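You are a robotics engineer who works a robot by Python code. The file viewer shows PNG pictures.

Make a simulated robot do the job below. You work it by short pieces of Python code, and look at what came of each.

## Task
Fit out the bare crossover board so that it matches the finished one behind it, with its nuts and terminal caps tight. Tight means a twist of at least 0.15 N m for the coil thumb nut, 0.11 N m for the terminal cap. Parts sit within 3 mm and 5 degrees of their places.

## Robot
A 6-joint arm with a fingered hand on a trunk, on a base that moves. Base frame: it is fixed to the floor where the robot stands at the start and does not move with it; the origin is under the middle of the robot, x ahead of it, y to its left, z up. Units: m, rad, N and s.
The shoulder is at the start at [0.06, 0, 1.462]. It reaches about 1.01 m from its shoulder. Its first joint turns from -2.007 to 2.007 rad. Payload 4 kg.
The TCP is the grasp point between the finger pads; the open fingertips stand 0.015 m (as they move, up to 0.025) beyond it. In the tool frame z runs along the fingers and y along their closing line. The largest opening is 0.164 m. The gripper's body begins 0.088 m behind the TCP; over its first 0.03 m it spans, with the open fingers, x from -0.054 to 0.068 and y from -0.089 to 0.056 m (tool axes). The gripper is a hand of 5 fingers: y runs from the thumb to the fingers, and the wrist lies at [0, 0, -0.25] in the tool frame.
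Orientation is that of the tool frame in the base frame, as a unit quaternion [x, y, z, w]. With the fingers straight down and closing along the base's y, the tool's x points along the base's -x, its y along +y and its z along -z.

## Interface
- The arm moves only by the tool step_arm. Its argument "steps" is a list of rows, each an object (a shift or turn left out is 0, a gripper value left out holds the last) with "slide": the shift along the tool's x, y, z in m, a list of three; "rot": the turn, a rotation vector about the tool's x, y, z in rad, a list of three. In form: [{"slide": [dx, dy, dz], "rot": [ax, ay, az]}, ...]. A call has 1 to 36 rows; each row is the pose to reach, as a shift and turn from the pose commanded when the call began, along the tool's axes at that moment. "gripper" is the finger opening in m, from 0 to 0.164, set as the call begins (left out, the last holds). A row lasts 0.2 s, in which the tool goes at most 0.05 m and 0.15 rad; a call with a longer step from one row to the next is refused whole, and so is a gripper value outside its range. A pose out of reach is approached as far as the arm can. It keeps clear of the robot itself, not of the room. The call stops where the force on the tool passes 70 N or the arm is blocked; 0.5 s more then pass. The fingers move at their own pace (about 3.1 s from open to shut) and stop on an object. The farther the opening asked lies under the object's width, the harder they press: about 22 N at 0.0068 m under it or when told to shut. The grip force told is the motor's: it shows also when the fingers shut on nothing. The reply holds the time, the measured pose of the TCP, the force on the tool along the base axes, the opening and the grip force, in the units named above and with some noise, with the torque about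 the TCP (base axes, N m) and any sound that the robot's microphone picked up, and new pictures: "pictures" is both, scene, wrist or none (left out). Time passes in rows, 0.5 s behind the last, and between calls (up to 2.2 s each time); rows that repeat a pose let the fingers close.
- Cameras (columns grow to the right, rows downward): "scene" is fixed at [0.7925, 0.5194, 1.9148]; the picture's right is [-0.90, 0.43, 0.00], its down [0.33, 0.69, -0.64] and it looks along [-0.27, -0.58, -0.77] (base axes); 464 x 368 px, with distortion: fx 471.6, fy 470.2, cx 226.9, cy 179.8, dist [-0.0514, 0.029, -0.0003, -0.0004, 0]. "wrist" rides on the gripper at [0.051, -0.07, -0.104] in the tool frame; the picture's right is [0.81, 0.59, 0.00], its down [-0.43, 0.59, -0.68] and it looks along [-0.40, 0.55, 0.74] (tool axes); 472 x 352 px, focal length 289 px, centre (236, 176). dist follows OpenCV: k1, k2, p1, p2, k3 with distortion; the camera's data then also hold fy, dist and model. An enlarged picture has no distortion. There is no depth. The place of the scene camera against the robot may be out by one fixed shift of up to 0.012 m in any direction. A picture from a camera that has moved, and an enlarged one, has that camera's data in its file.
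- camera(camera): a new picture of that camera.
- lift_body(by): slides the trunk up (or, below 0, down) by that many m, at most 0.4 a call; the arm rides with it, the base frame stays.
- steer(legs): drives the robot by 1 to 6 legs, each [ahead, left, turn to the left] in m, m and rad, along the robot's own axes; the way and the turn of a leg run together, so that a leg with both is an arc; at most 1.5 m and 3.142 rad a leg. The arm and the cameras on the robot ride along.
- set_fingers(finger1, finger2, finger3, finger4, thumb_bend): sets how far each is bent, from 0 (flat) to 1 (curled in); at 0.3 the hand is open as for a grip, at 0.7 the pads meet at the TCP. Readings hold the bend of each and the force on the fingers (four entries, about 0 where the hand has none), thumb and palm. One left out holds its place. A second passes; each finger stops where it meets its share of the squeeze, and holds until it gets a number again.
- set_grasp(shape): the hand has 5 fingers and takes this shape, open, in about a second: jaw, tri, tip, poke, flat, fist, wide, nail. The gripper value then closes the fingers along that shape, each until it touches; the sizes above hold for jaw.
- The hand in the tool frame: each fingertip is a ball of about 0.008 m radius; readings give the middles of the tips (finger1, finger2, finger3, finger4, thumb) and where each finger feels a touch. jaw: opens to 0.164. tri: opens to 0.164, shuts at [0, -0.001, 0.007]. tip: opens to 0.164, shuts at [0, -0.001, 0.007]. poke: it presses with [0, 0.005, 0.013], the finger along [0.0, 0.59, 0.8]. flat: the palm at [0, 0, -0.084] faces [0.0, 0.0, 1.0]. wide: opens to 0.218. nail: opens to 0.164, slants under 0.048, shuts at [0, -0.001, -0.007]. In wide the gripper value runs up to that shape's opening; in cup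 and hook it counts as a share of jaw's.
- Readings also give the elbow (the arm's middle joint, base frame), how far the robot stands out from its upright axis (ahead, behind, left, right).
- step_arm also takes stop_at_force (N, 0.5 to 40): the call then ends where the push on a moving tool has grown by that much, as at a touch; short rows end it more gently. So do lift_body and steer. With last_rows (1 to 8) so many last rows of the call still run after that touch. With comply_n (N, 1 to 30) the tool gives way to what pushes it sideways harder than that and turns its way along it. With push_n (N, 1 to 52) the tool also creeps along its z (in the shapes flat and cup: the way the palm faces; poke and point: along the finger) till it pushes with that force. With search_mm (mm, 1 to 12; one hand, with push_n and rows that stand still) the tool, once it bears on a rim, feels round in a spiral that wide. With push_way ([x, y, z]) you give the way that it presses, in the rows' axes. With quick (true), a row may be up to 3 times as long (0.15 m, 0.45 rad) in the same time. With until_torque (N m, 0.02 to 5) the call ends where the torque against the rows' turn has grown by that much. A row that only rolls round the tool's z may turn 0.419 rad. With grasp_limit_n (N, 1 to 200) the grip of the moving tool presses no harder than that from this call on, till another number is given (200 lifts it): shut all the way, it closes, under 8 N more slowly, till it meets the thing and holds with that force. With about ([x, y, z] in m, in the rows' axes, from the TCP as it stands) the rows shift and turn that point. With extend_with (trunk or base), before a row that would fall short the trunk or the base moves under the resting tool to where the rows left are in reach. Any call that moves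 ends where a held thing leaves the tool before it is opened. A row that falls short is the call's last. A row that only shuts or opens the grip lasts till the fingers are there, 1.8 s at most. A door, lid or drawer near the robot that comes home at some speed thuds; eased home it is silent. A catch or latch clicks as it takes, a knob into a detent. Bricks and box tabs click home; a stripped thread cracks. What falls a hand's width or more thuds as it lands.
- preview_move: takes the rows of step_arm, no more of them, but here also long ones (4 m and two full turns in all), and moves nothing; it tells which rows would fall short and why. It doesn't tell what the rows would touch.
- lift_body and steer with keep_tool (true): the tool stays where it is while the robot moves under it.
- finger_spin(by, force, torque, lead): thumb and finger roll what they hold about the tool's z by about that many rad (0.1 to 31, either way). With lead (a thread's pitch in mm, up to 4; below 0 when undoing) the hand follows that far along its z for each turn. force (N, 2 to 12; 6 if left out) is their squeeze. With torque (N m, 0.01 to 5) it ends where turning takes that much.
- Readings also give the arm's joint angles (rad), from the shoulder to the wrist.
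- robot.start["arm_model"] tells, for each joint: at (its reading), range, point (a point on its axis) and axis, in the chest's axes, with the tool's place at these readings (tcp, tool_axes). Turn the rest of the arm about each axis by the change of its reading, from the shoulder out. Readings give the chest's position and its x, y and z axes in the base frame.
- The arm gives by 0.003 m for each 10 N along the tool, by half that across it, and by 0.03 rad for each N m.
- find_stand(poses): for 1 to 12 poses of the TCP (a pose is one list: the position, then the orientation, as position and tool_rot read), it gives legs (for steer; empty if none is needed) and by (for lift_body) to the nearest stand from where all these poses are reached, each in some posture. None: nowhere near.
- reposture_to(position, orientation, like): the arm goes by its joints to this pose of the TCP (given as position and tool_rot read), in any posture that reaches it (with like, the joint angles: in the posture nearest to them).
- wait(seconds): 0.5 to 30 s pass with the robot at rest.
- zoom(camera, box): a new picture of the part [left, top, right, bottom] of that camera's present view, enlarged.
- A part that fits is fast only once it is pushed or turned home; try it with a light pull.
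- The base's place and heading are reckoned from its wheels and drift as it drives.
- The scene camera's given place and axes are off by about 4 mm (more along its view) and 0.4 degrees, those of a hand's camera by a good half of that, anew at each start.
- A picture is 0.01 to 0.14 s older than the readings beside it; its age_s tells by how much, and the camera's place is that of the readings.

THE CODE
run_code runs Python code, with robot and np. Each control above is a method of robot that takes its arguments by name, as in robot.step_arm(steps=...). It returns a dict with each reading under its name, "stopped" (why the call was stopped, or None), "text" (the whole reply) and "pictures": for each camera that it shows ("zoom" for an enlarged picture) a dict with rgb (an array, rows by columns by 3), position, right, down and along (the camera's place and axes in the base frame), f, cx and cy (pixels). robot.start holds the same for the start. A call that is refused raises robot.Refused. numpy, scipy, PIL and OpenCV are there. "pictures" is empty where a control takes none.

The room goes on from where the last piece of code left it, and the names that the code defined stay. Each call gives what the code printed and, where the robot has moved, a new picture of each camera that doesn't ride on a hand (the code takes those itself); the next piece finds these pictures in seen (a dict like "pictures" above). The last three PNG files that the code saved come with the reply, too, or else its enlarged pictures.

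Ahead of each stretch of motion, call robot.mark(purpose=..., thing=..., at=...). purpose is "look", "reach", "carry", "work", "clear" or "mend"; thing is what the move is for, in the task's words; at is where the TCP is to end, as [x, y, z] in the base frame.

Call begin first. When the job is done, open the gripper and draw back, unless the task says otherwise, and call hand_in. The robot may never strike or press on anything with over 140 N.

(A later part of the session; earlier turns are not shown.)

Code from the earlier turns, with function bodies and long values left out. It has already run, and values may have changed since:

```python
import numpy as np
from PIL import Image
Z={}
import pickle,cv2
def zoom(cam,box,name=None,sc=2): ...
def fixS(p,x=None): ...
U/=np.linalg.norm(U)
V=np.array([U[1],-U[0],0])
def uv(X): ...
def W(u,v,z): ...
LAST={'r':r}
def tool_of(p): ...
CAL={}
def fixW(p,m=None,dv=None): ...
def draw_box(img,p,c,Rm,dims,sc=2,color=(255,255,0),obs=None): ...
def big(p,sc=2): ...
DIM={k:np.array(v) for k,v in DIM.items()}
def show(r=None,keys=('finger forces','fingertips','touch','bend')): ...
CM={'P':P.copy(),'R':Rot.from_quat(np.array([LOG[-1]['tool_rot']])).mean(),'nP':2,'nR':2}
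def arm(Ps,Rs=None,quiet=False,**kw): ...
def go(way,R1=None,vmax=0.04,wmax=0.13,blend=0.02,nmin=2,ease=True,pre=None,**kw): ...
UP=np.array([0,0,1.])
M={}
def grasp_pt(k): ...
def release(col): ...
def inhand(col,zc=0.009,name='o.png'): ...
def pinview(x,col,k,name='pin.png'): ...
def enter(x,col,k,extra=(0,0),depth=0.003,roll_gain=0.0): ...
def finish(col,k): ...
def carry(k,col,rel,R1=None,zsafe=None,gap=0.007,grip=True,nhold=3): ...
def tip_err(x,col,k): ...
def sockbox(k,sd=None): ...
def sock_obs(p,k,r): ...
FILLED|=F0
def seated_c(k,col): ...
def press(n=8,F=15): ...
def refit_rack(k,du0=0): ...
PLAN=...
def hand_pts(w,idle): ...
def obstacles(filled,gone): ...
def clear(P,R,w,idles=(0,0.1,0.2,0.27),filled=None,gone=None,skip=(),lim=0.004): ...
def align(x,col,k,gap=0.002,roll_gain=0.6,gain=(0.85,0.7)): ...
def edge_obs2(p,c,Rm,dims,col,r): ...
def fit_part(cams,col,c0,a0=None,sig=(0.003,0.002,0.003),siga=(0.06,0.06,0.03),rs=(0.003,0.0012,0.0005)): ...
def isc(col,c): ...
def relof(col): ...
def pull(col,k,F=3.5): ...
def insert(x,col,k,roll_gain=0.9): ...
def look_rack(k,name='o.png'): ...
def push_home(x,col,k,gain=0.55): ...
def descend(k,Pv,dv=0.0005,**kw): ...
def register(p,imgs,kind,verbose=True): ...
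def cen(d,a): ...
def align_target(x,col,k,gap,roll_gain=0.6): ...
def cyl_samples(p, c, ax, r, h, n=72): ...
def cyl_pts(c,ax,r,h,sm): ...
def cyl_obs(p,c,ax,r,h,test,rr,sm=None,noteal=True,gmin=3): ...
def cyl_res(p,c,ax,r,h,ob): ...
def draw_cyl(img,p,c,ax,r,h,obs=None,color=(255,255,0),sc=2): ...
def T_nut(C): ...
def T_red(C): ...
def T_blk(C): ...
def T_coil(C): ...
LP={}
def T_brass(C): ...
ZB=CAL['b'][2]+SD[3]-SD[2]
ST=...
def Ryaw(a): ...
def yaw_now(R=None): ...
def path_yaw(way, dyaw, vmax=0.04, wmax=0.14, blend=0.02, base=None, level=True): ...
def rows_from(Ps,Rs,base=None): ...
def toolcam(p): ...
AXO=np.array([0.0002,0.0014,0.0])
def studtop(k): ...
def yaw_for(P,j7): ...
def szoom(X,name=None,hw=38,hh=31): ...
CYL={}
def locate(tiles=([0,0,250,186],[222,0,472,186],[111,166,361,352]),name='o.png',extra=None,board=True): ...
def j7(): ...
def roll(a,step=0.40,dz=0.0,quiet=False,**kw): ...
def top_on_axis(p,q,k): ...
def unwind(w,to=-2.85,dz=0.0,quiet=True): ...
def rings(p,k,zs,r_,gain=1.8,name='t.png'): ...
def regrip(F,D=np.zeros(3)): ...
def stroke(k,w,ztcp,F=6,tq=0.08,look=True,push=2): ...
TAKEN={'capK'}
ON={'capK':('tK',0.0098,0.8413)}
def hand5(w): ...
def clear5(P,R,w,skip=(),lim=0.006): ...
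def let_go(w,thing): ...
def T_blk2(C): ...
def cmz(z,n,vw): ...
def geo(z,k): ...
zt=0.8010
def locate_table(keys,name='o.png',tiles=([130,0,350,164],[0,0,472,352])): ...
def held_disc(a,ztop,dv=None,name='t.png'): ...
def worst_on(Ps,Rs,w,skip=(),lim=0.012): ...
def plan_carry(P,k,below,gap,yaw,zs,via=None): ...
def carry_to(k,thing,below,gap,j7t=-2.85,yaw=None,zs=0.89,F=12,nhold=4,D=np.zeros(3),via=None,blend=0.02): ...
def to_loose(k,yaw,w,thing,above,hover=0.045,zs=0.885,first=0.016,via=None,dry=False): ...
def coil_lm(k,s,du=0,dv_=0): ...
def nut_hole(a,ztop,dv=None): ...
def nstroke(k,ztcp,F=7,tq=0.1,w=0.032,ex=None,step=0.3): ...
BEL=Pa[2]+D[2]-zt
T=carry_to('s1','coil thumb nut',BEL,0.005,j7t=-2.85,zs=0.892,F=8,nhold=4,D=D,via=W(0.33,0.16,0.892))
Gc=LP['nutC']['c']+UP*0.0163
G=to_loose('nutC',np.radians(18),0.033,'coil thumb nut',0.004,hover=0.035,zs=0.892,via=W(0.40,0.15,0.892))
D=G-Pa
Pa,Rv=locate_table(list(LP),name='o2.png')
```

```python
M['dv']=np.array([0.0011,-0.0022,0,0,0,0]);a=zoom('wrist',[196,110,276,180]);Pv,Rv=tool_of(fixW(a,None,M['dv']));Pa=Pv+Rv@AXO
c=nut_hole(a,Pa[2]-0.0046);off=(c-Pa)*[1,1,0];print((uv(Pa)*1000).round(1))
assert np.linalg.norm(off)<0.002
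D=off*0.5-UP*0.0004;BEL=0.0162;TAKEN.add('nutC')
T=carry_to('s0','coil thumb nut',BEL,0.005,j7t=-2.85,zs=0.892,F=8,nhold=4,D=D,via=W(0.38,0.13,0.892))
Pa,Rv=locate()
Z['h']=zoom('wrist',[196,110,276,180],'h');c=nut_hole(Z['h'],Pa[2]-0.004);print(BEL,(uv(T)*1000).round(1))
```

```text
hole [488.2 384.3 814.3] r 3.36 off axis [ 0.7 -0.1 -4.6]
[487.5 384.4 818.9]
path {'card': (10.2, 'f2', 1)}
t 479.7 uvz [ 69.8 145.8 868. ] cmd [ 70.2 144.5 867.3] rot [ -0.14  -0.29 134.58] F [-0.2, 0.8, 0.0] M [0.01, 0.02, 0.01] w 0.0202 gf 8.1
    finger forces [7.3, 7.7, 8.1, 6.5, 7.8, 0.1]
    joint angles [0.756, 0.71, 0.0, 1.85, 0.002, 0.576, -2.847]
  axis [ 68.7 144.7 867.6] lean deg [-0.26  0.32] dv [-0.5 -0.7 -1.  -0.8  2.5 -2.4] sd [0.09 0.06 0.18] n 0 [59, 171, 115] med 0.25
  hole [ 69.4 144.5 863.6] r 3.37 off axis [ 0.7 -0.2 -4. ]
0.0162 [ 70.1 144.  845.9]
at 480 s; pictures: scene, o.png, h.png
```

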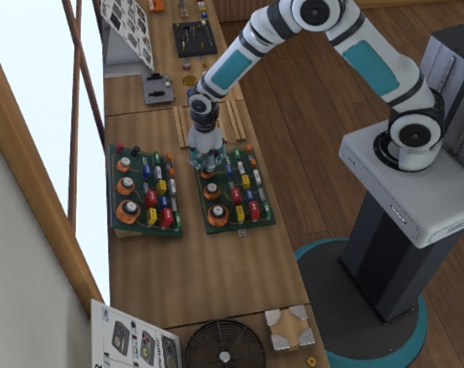

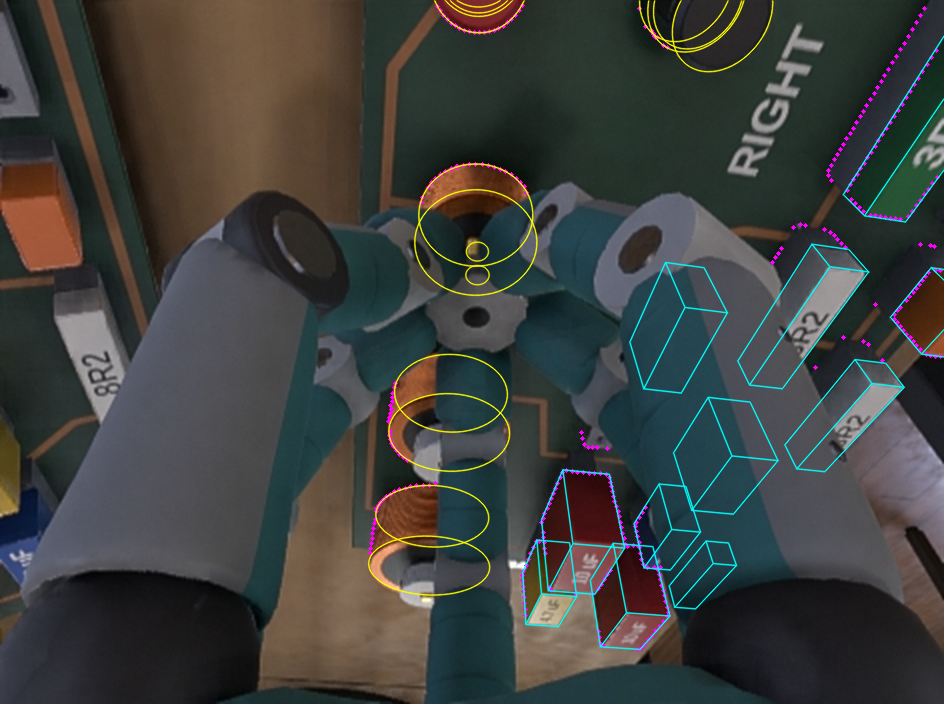

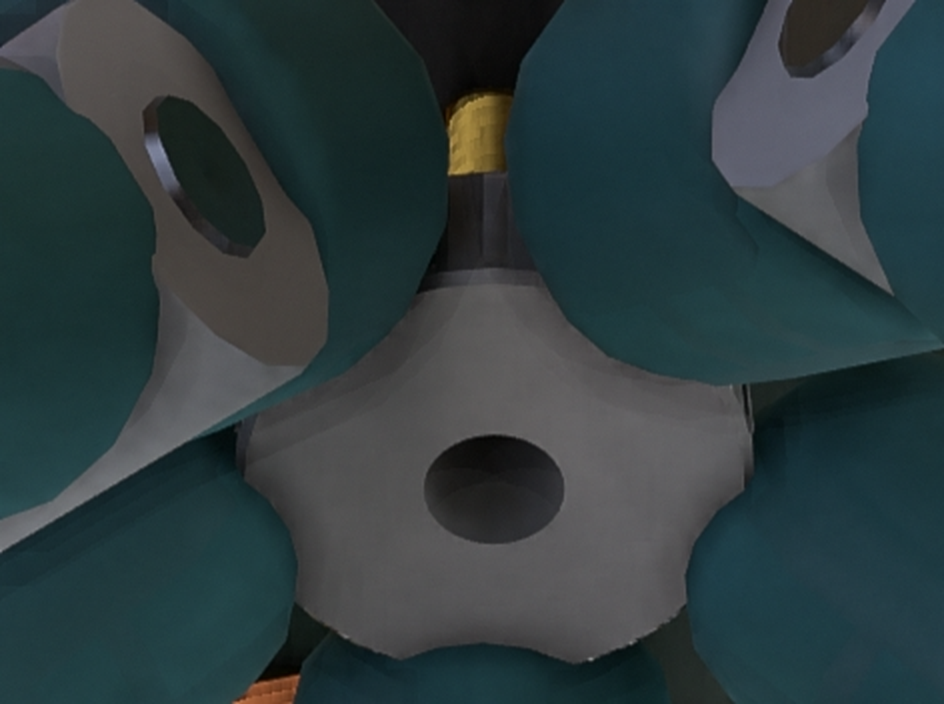

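```python
D=(T-c)*[1,1,0]*0.9;P=CM['P'].copy()
r=arm([P+D-UP*z for z in (0.002,0.0045,0.007,0.009,0.011,0.013,0.015,0.0165)],stop_at_force=3.5);show(keys=('finger forces',))
Pa,Rv=locate()
Z['h']=zoom('wrist',[196,110,276,180],'h');c=nut_hole(Z['h'],Pa[2]-0.004)
print('nut bottom over coil',(Pa[2]-0.016-ZB-0.020)*1000)
```

```text
t 482.1 uvz [ 70.8 144.7 851.1] cmd [ 70.8 144.7 851.1] rot [ -0.14  -0.29 134.47] F [-1.2, -2.4, 0.9] M [-0.03, 0.0, 0.01] w 0.0201 gf 7.9
    stopped in row 8: the force on the tool changed by as much as was asked; the commanded pose now lies on the row's line, as far along as the tool got
    finger forces [7.5, 7.3, 8.0, 6.0, 8.5, 0.0]
  axis [ 69.7 144.4 850.9] lean deg [-0.23  0.21] dv [-0.5 -1.2 -0.5  0.9  2.3 -0.1] sd [0.06 0.06 0.17] n 1 [46, 127, 123] med 0.22
  hole [ 70.1 144.2 846.9] r 3.37 off axis [ 0.4 -0.2 -4. ]
nut bottom over coil 2.506821358926121
at 482 s; pictures: scene, o.png, h.png
```

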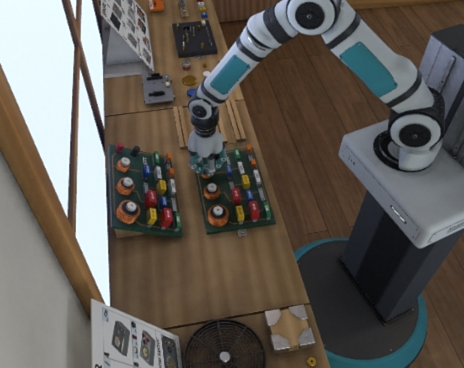

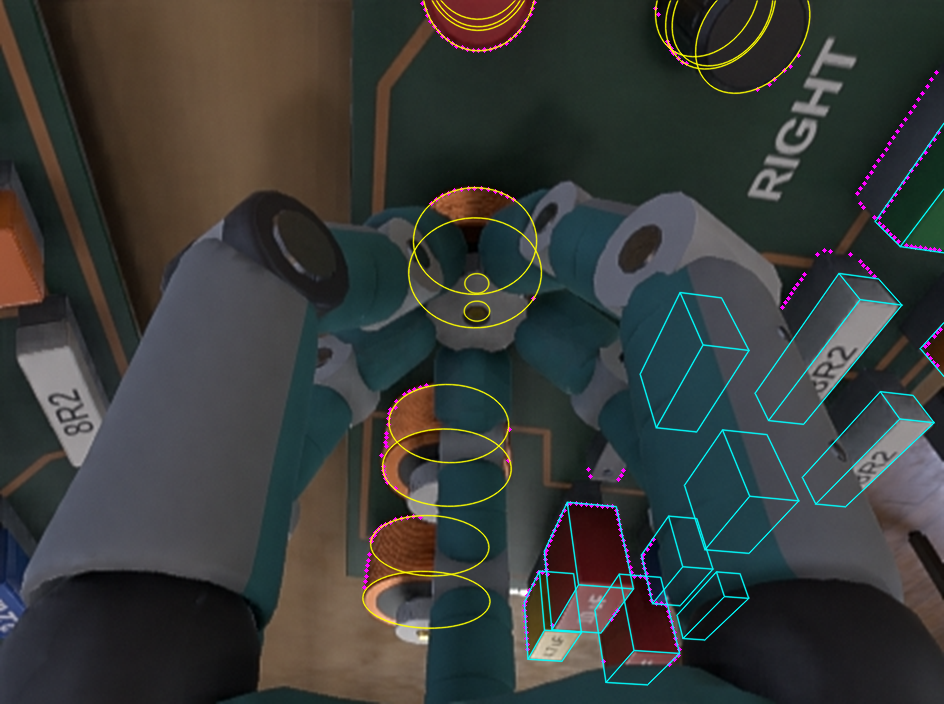

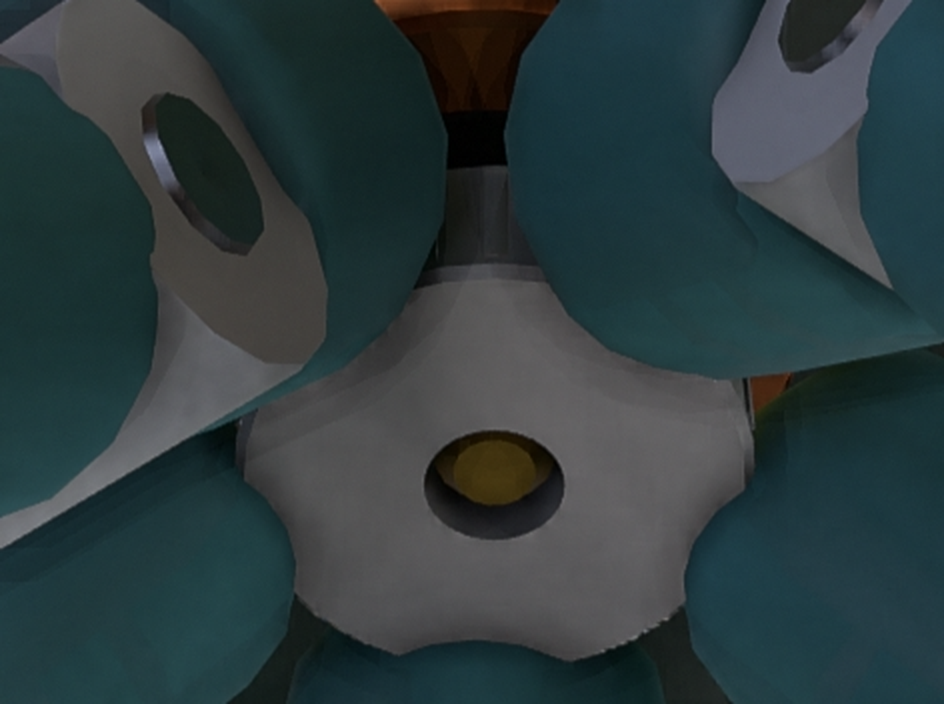

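```python
robot.mark(purpose='work',thing='coil thumb nut',at=list(W(ST['s0'][0],ST['s0'][1],ZB+0.020+0.017)))
r=roll(2.85-j7(),step=0.3,until_torque=0.08,push_n=2);show(keys=('finger forces',))
Pa,Rv=locate();Z['h1']=zoom('wrist',[196,110,276,180],'h1')
if not r['stopped']:
    ZTRUE=[Pa[2]-max(0,r['ft_force'][2])*0.0004]
    r=nstroke('s0',0.8500,F=7,tq=0.1)
```

```text
t 486.8 uvz [ 70.7 145.2 849.7] cmd [ 70.8 144.7 848.6] rot [  0.     0.   168.27] F [0.0, 0.2, 2.5] M [0.03, 0.01, 0.03] w 0.0195 gf 7.8
    turned 5.69 j7 2.85
    finger forces [7.7, 7.2, 8.5, 6.5, 7.7, 0.1]
  axis [ 69.8 144.9 849.5] lean deg [-0.03  0.23] dv [-0.9 -1.9 -1.6  1.1  3.1  2.7] sd [0.09 0.06 0.19] n 0 [36, 214, 134] med 0.32
t 490.8 uvz [ 72.8 143.9 851.6] cmd [ 70.8 144.7 850.2] rot [  0.     0.   134.95] F [-0.4, 1.2, -0.4] M [0.06, 0.01, 0.01] w 0.032 gf 0.0
  axis [ 70.7 143.5 850.7] lean deg [-0.12  0.11] dv [-0.2 -1.2 -1.   0.6  1.5 -1.7] sd [0.06 0.06 0.17] n 1 [44, 134, 109] med 0.22
   gripped F [-1.2, -0.8, 0.6] [6.5, 5.9, 6.2, 4.3, 5.9, 0.0]
t 496.8 uvz [ 71.5 144.8 849.9] cmd [ 71.  144.5 848.9] rot [ -0.27  -0.21 168.27] F [-0.1, 0.2, 0.2] M [-0.03, 0.02, 0.01] w 0.0179 gf 7.5
    turned 5.7 j7 2.845
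    finger forces [7.7, 7.4, 7.7, 5.6, 6.7, 0.0]
at 497 s; pictures: scene, h1.png, o.png, h.png
```

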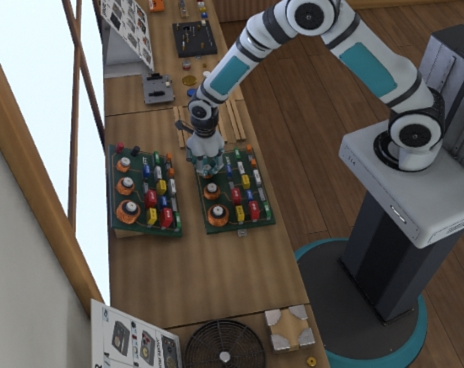

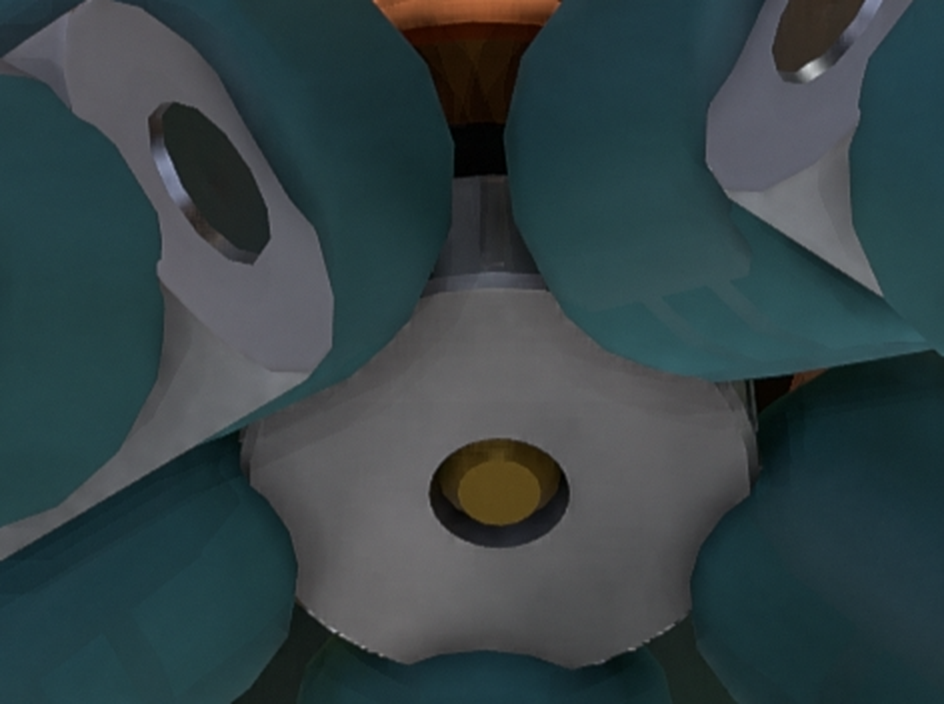

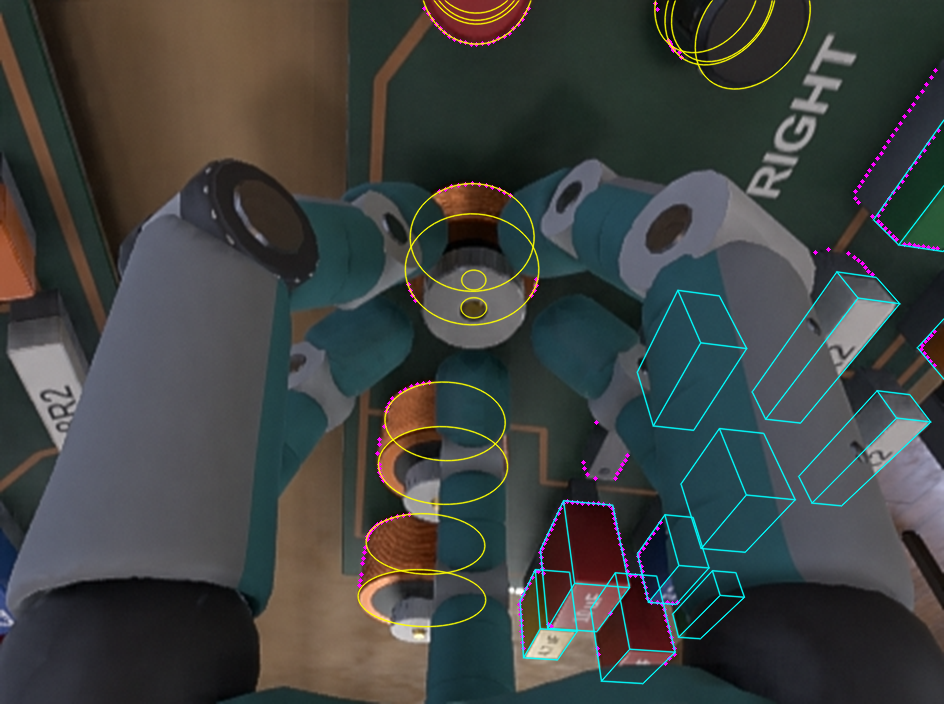

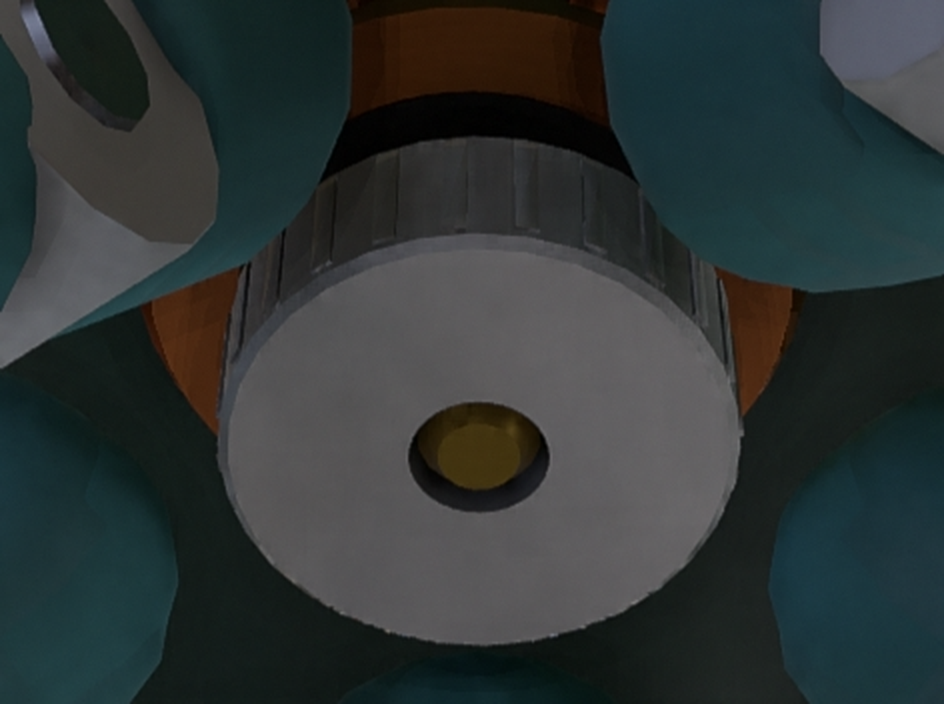

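```python
r=nstroke('s0',0.8495,F=8,tq=0.1)
if not r['stopped']: r=nstroke('s0',0.8488,F=12,tq=0.2,step=0.2)
```

```text
t 501.6 uvz [ 71.7 144.2 849.7] cmd [ 71.  144.5 849.1] rot [ -0.05  -0.41 134.95] F [-0.6, 0.3, 0.8] M [0.01, 0.01, -0.04] w 0.0305 gf 0.0
  axis [ 69.9 144.9 849.2] lean deg [-0.27  0.17] dv [-0.  -1.9 -1.3  0.7  5.  -2.2] sd [0.06 0.07 0.2 ] n 1 [49, 126, 114] med 0.25
   gripped F [0.8, -2.2, 0.2] [8.7, 7.5, 7.3, 6.4, 8.7, 0.0]
t 507.6 uvz [ 71.  144.6 849.5] cmd [ 70.9 144.1 848.8] rot [  0.21  -0.27 168.43] F [2.9, 0.1, 0.2] M [-0.08, 0.01, 0.05] w 0.0173 gf 6.4
    turned 5.7 j7 2.848
    finger forces [10.3, 6.8, 7.5, 5.9, 8.4, 0.0]
t 512.4 uvz [ 70.8 144.8 848.9] cmd [ 71.1 144.7 848.8] rot [  0.12   0.09 135.06] F [-0.3, 0.0, 1.0] M [0.02, -0.01, 0.01] w 0.0326 gf 0.0
  axis [ 69.7 144.8 848.8] lean deg [-0.21  0.04] dv [-1.6 -1.4  0.1  0.2  1.5 -0.3] sd [0.06 0.06 0.17] n 1 [47, 121, 127] med 0.3
   gripped F [1.0, -0.2, -1.0] [11.7, 10.7, 10.5, 10.5, 11.5, 0.0]
t 518.4 uvz [ 71.5 143.7 847.9] cmd [ 71.5 144.3 847.9] rot [ -0.04  -0.34 -68.53] F [-0.8, -0.2, 0.3] M [0.03, 0.03, 0.23] w 0.0199 gf 12.2
    stopped in row 19: the torque grew by the amount asked; the commanded pose is now the measured one
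    turned 3.55 j7 0.709
    finger forces [12.1, 8.9, 11.8, 14.4, 13.5, 0.1]
at 518 s; pictures: scene, o.png, h.png
```

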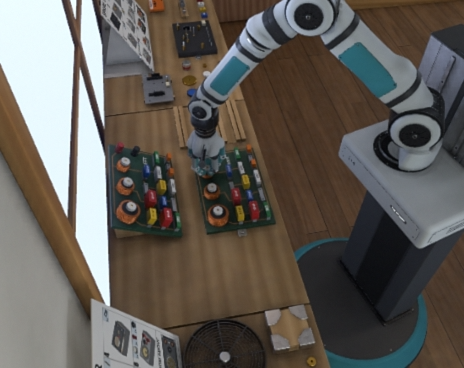

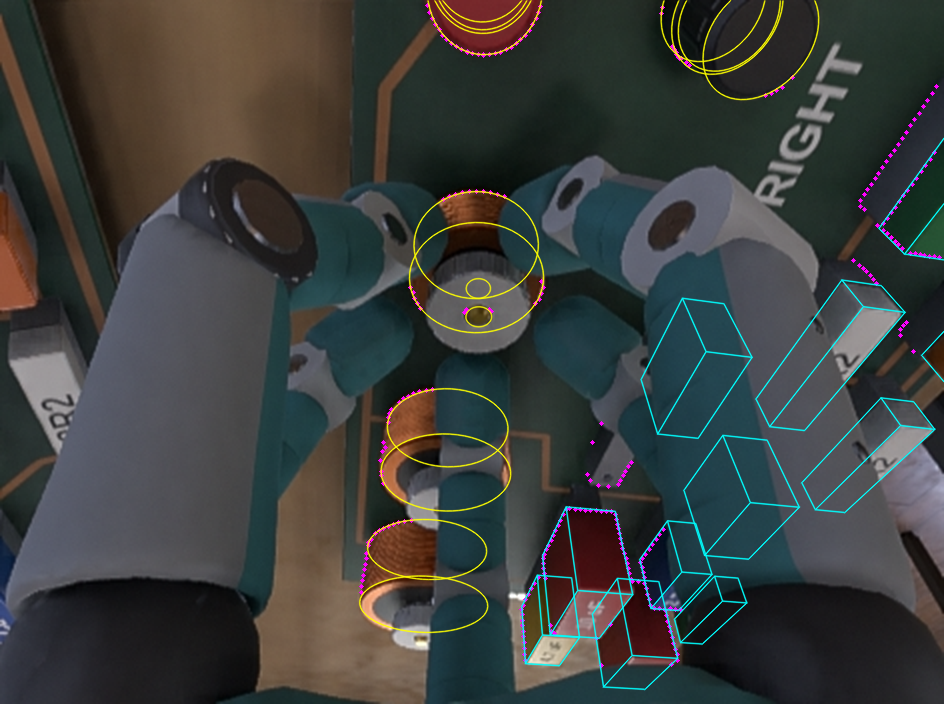

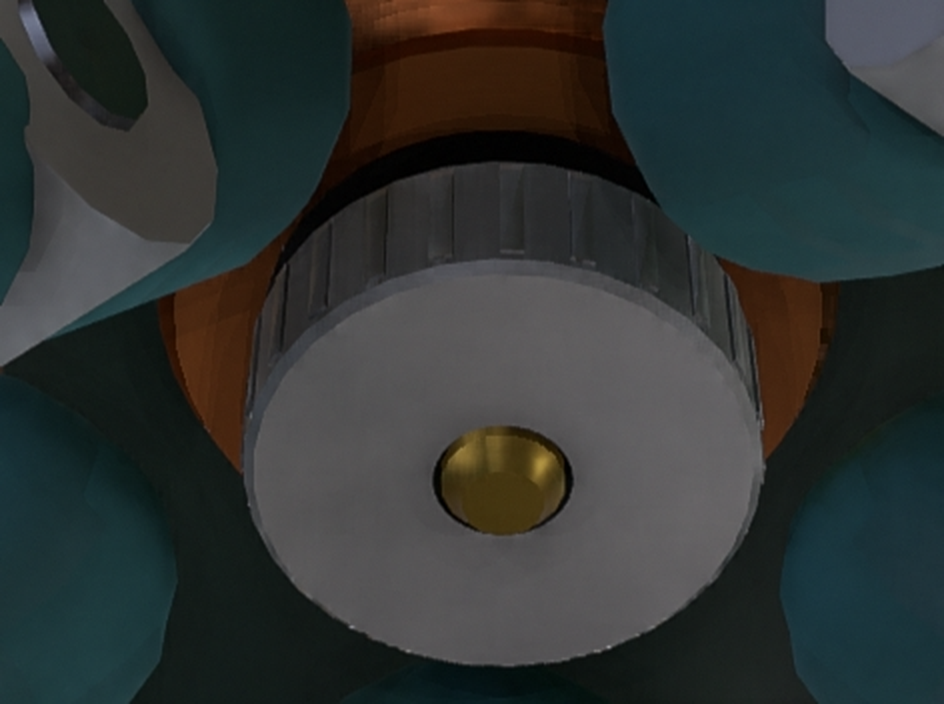

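```python
ON['nutC']=('s0',0.0125,ZB+0.032)
let_go(0.034,'coil thumb nut')
P=CM['P'].copy();E=W(-0.03,-0.03,1.04)
robot.mark(purpose='clear',thing='crossover board',at=list(E))
Ps,Rs=path_yaw([np.r_[P[:2],0.94],E],0.0,base=(P+UP*0.016,CM['R']),blend=0.04)
arm([P+UP*0.016]+Ps+[Ps[-1]],[CM['R']]+Rs+[Rs[-1]],gripper=0.164)
zoom('scene',[95,130,290,250],'s1',sc=3);zoom('scene',[185,140,285,240],'s2');zoom('scene',[95,140,195,240],'s3');
```

```text
t 519.7 uvz [ 71.6 143.3 848. ] cmd [ 71.5 144.  847.9] rot [  0.05  -0.27 -68.88] F [-0.02, -0.27, 0.44] M [-0.02, -0.03, 0.01] w 0.0343 gf 0.0
t 522.8 uvz [ -27.3  -30.8 1039.5] cmd [ -29.3  -30.2 1039.9] rot [  0.05  -0.27 -68.88] F [-0.1, -0.6, 0.4] M [-0.03, -0.03, 0.01] w 0.1636 gf 0.0
at 523 s; pictures: scene, s1.png, s2.png, s3.png
```

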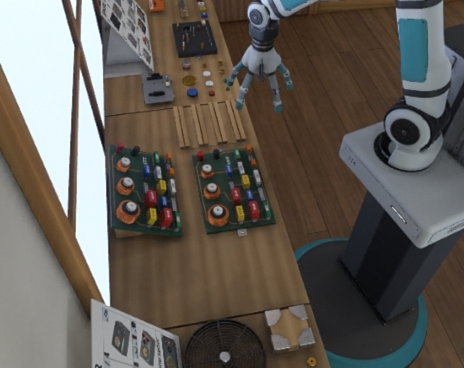

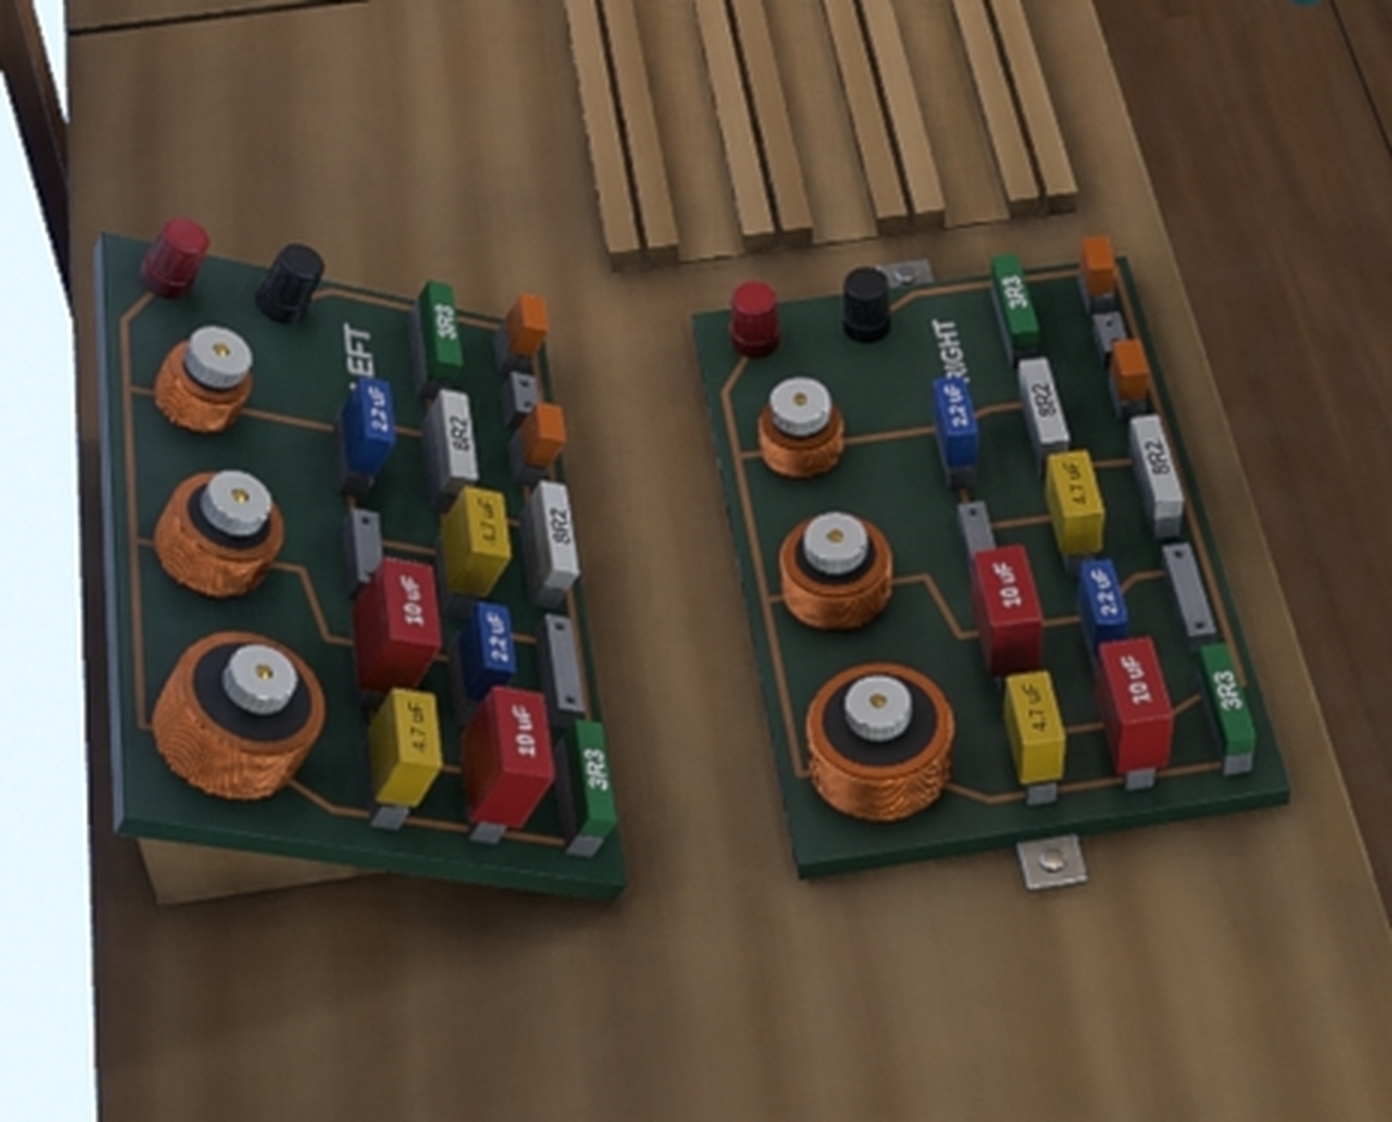

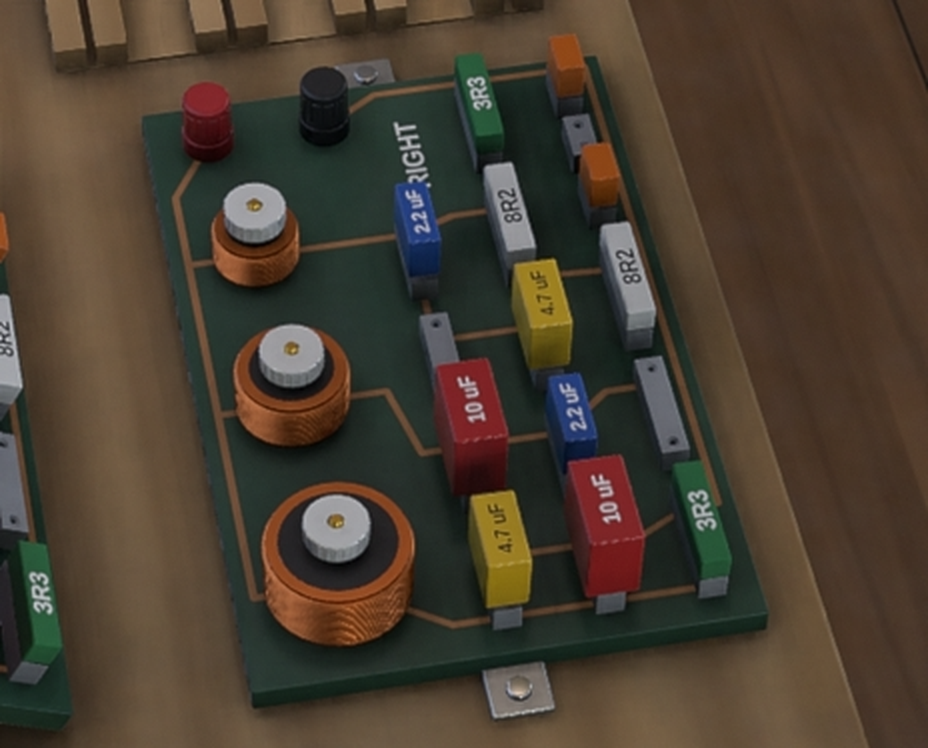

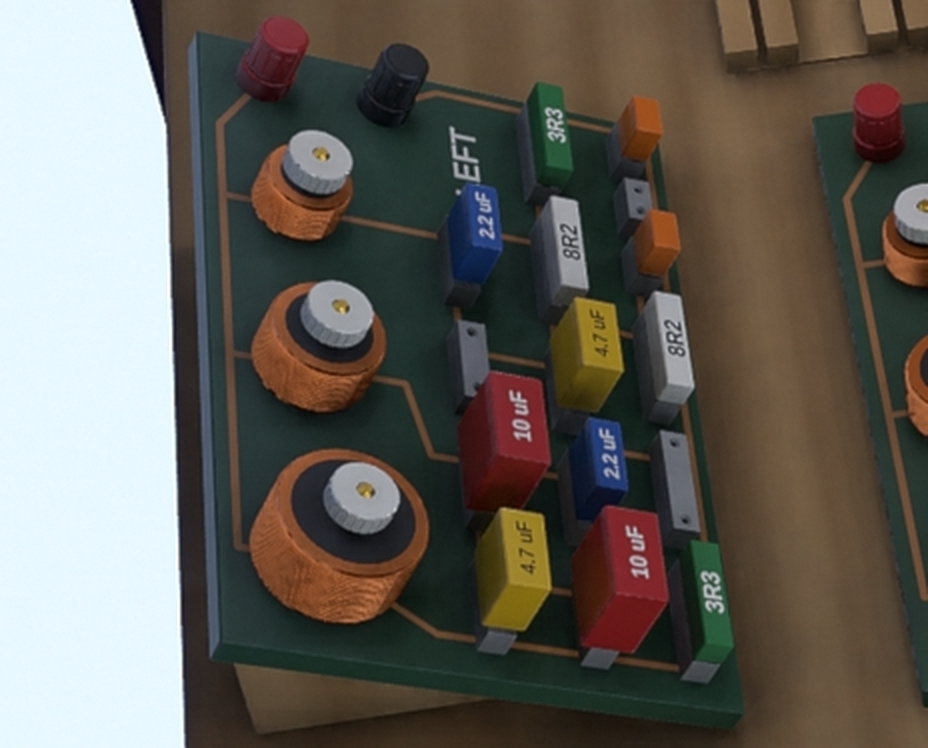

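```python
RBm=np.c_[U,-V,UP]
for nm_,box in (('v1',[196,186,280,240]),('v2',[190,140,274,200])):
    a=zoom('scene',box);p=fixS(a,CAL['sc']);img=big(p)
    for k in FILLED: draw_box(img,p,seated_c(k,PLAN[k]),RBm,DIM[PLAN[k]],color=(0,255,255))
    for k,s in (('coilS','s0'),('coilM','s1'),('coilL','s2')):
        draw_cyl(img,p,W(*ST[s][:2],ZB+LP[k]['z0']),UP,LP[k]['r'],LP[k]['hs']);draw_cyl(img,p,W(*ST[s][:2],ZB+LP[k]['h']+0.0032),UP,0.01245,0.0083)
    for s in('tK','tR'): draw_cyl(img,p,W(*ST[s][:2],0.8226),UP,0.0098,0.0171)
    Image.fromarray(img).save(nm_+'.png')
A0=robot.start['pictures']['scene']['rgb'];A1=robot.camera(camera='scene')['pictures']['scene']['rgb']
dd=np.clip(np.abs(cv2.GaussianBlur(A0,(0,0),0.8).astype(float)-cv2.GaussianBlur(A1,(0,0),0.8).astype(float))*3,0,255).astype(np.uint8)
Image.fromarray(np.hstack([A0,A1,dd])).save('v3.png')
```

```text
at 523 s; pictures: v1.png, v2.png, v3.png
```

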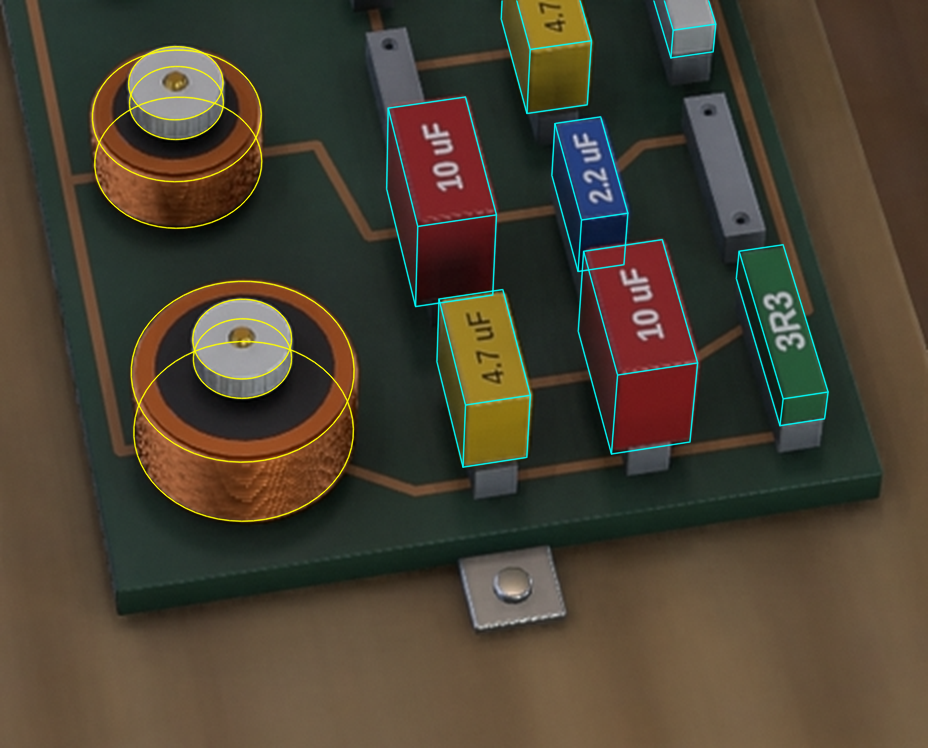

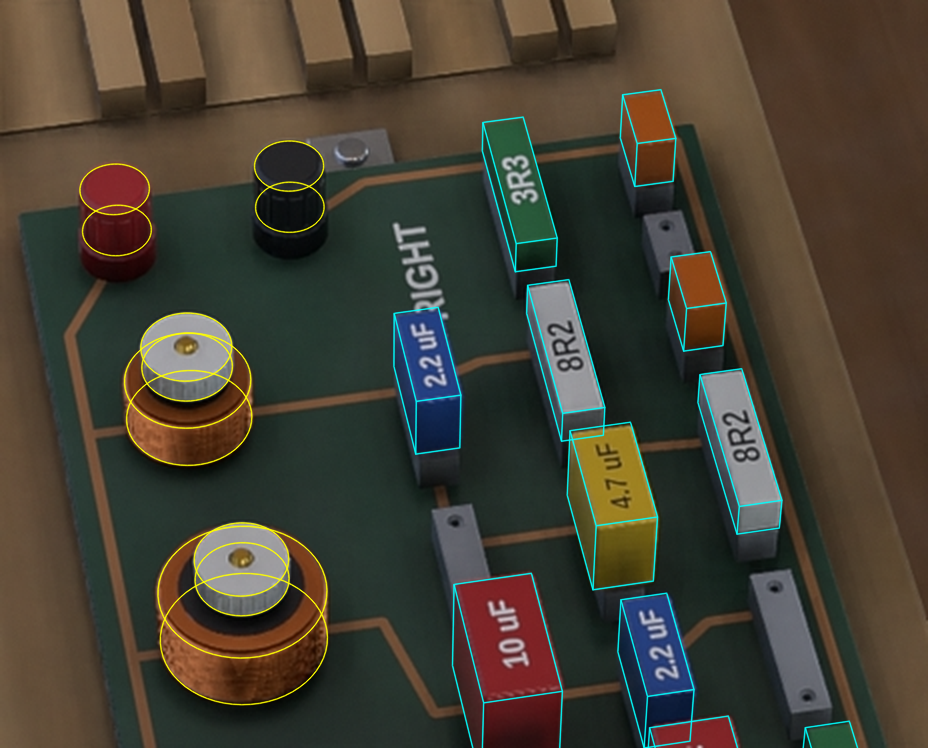

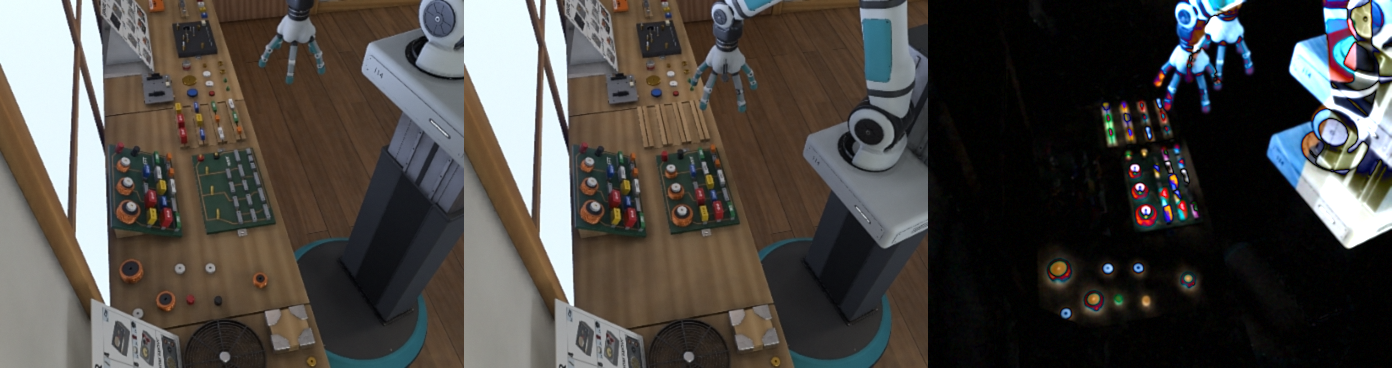

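Request:
hand_in()

```text
Handed in.
```

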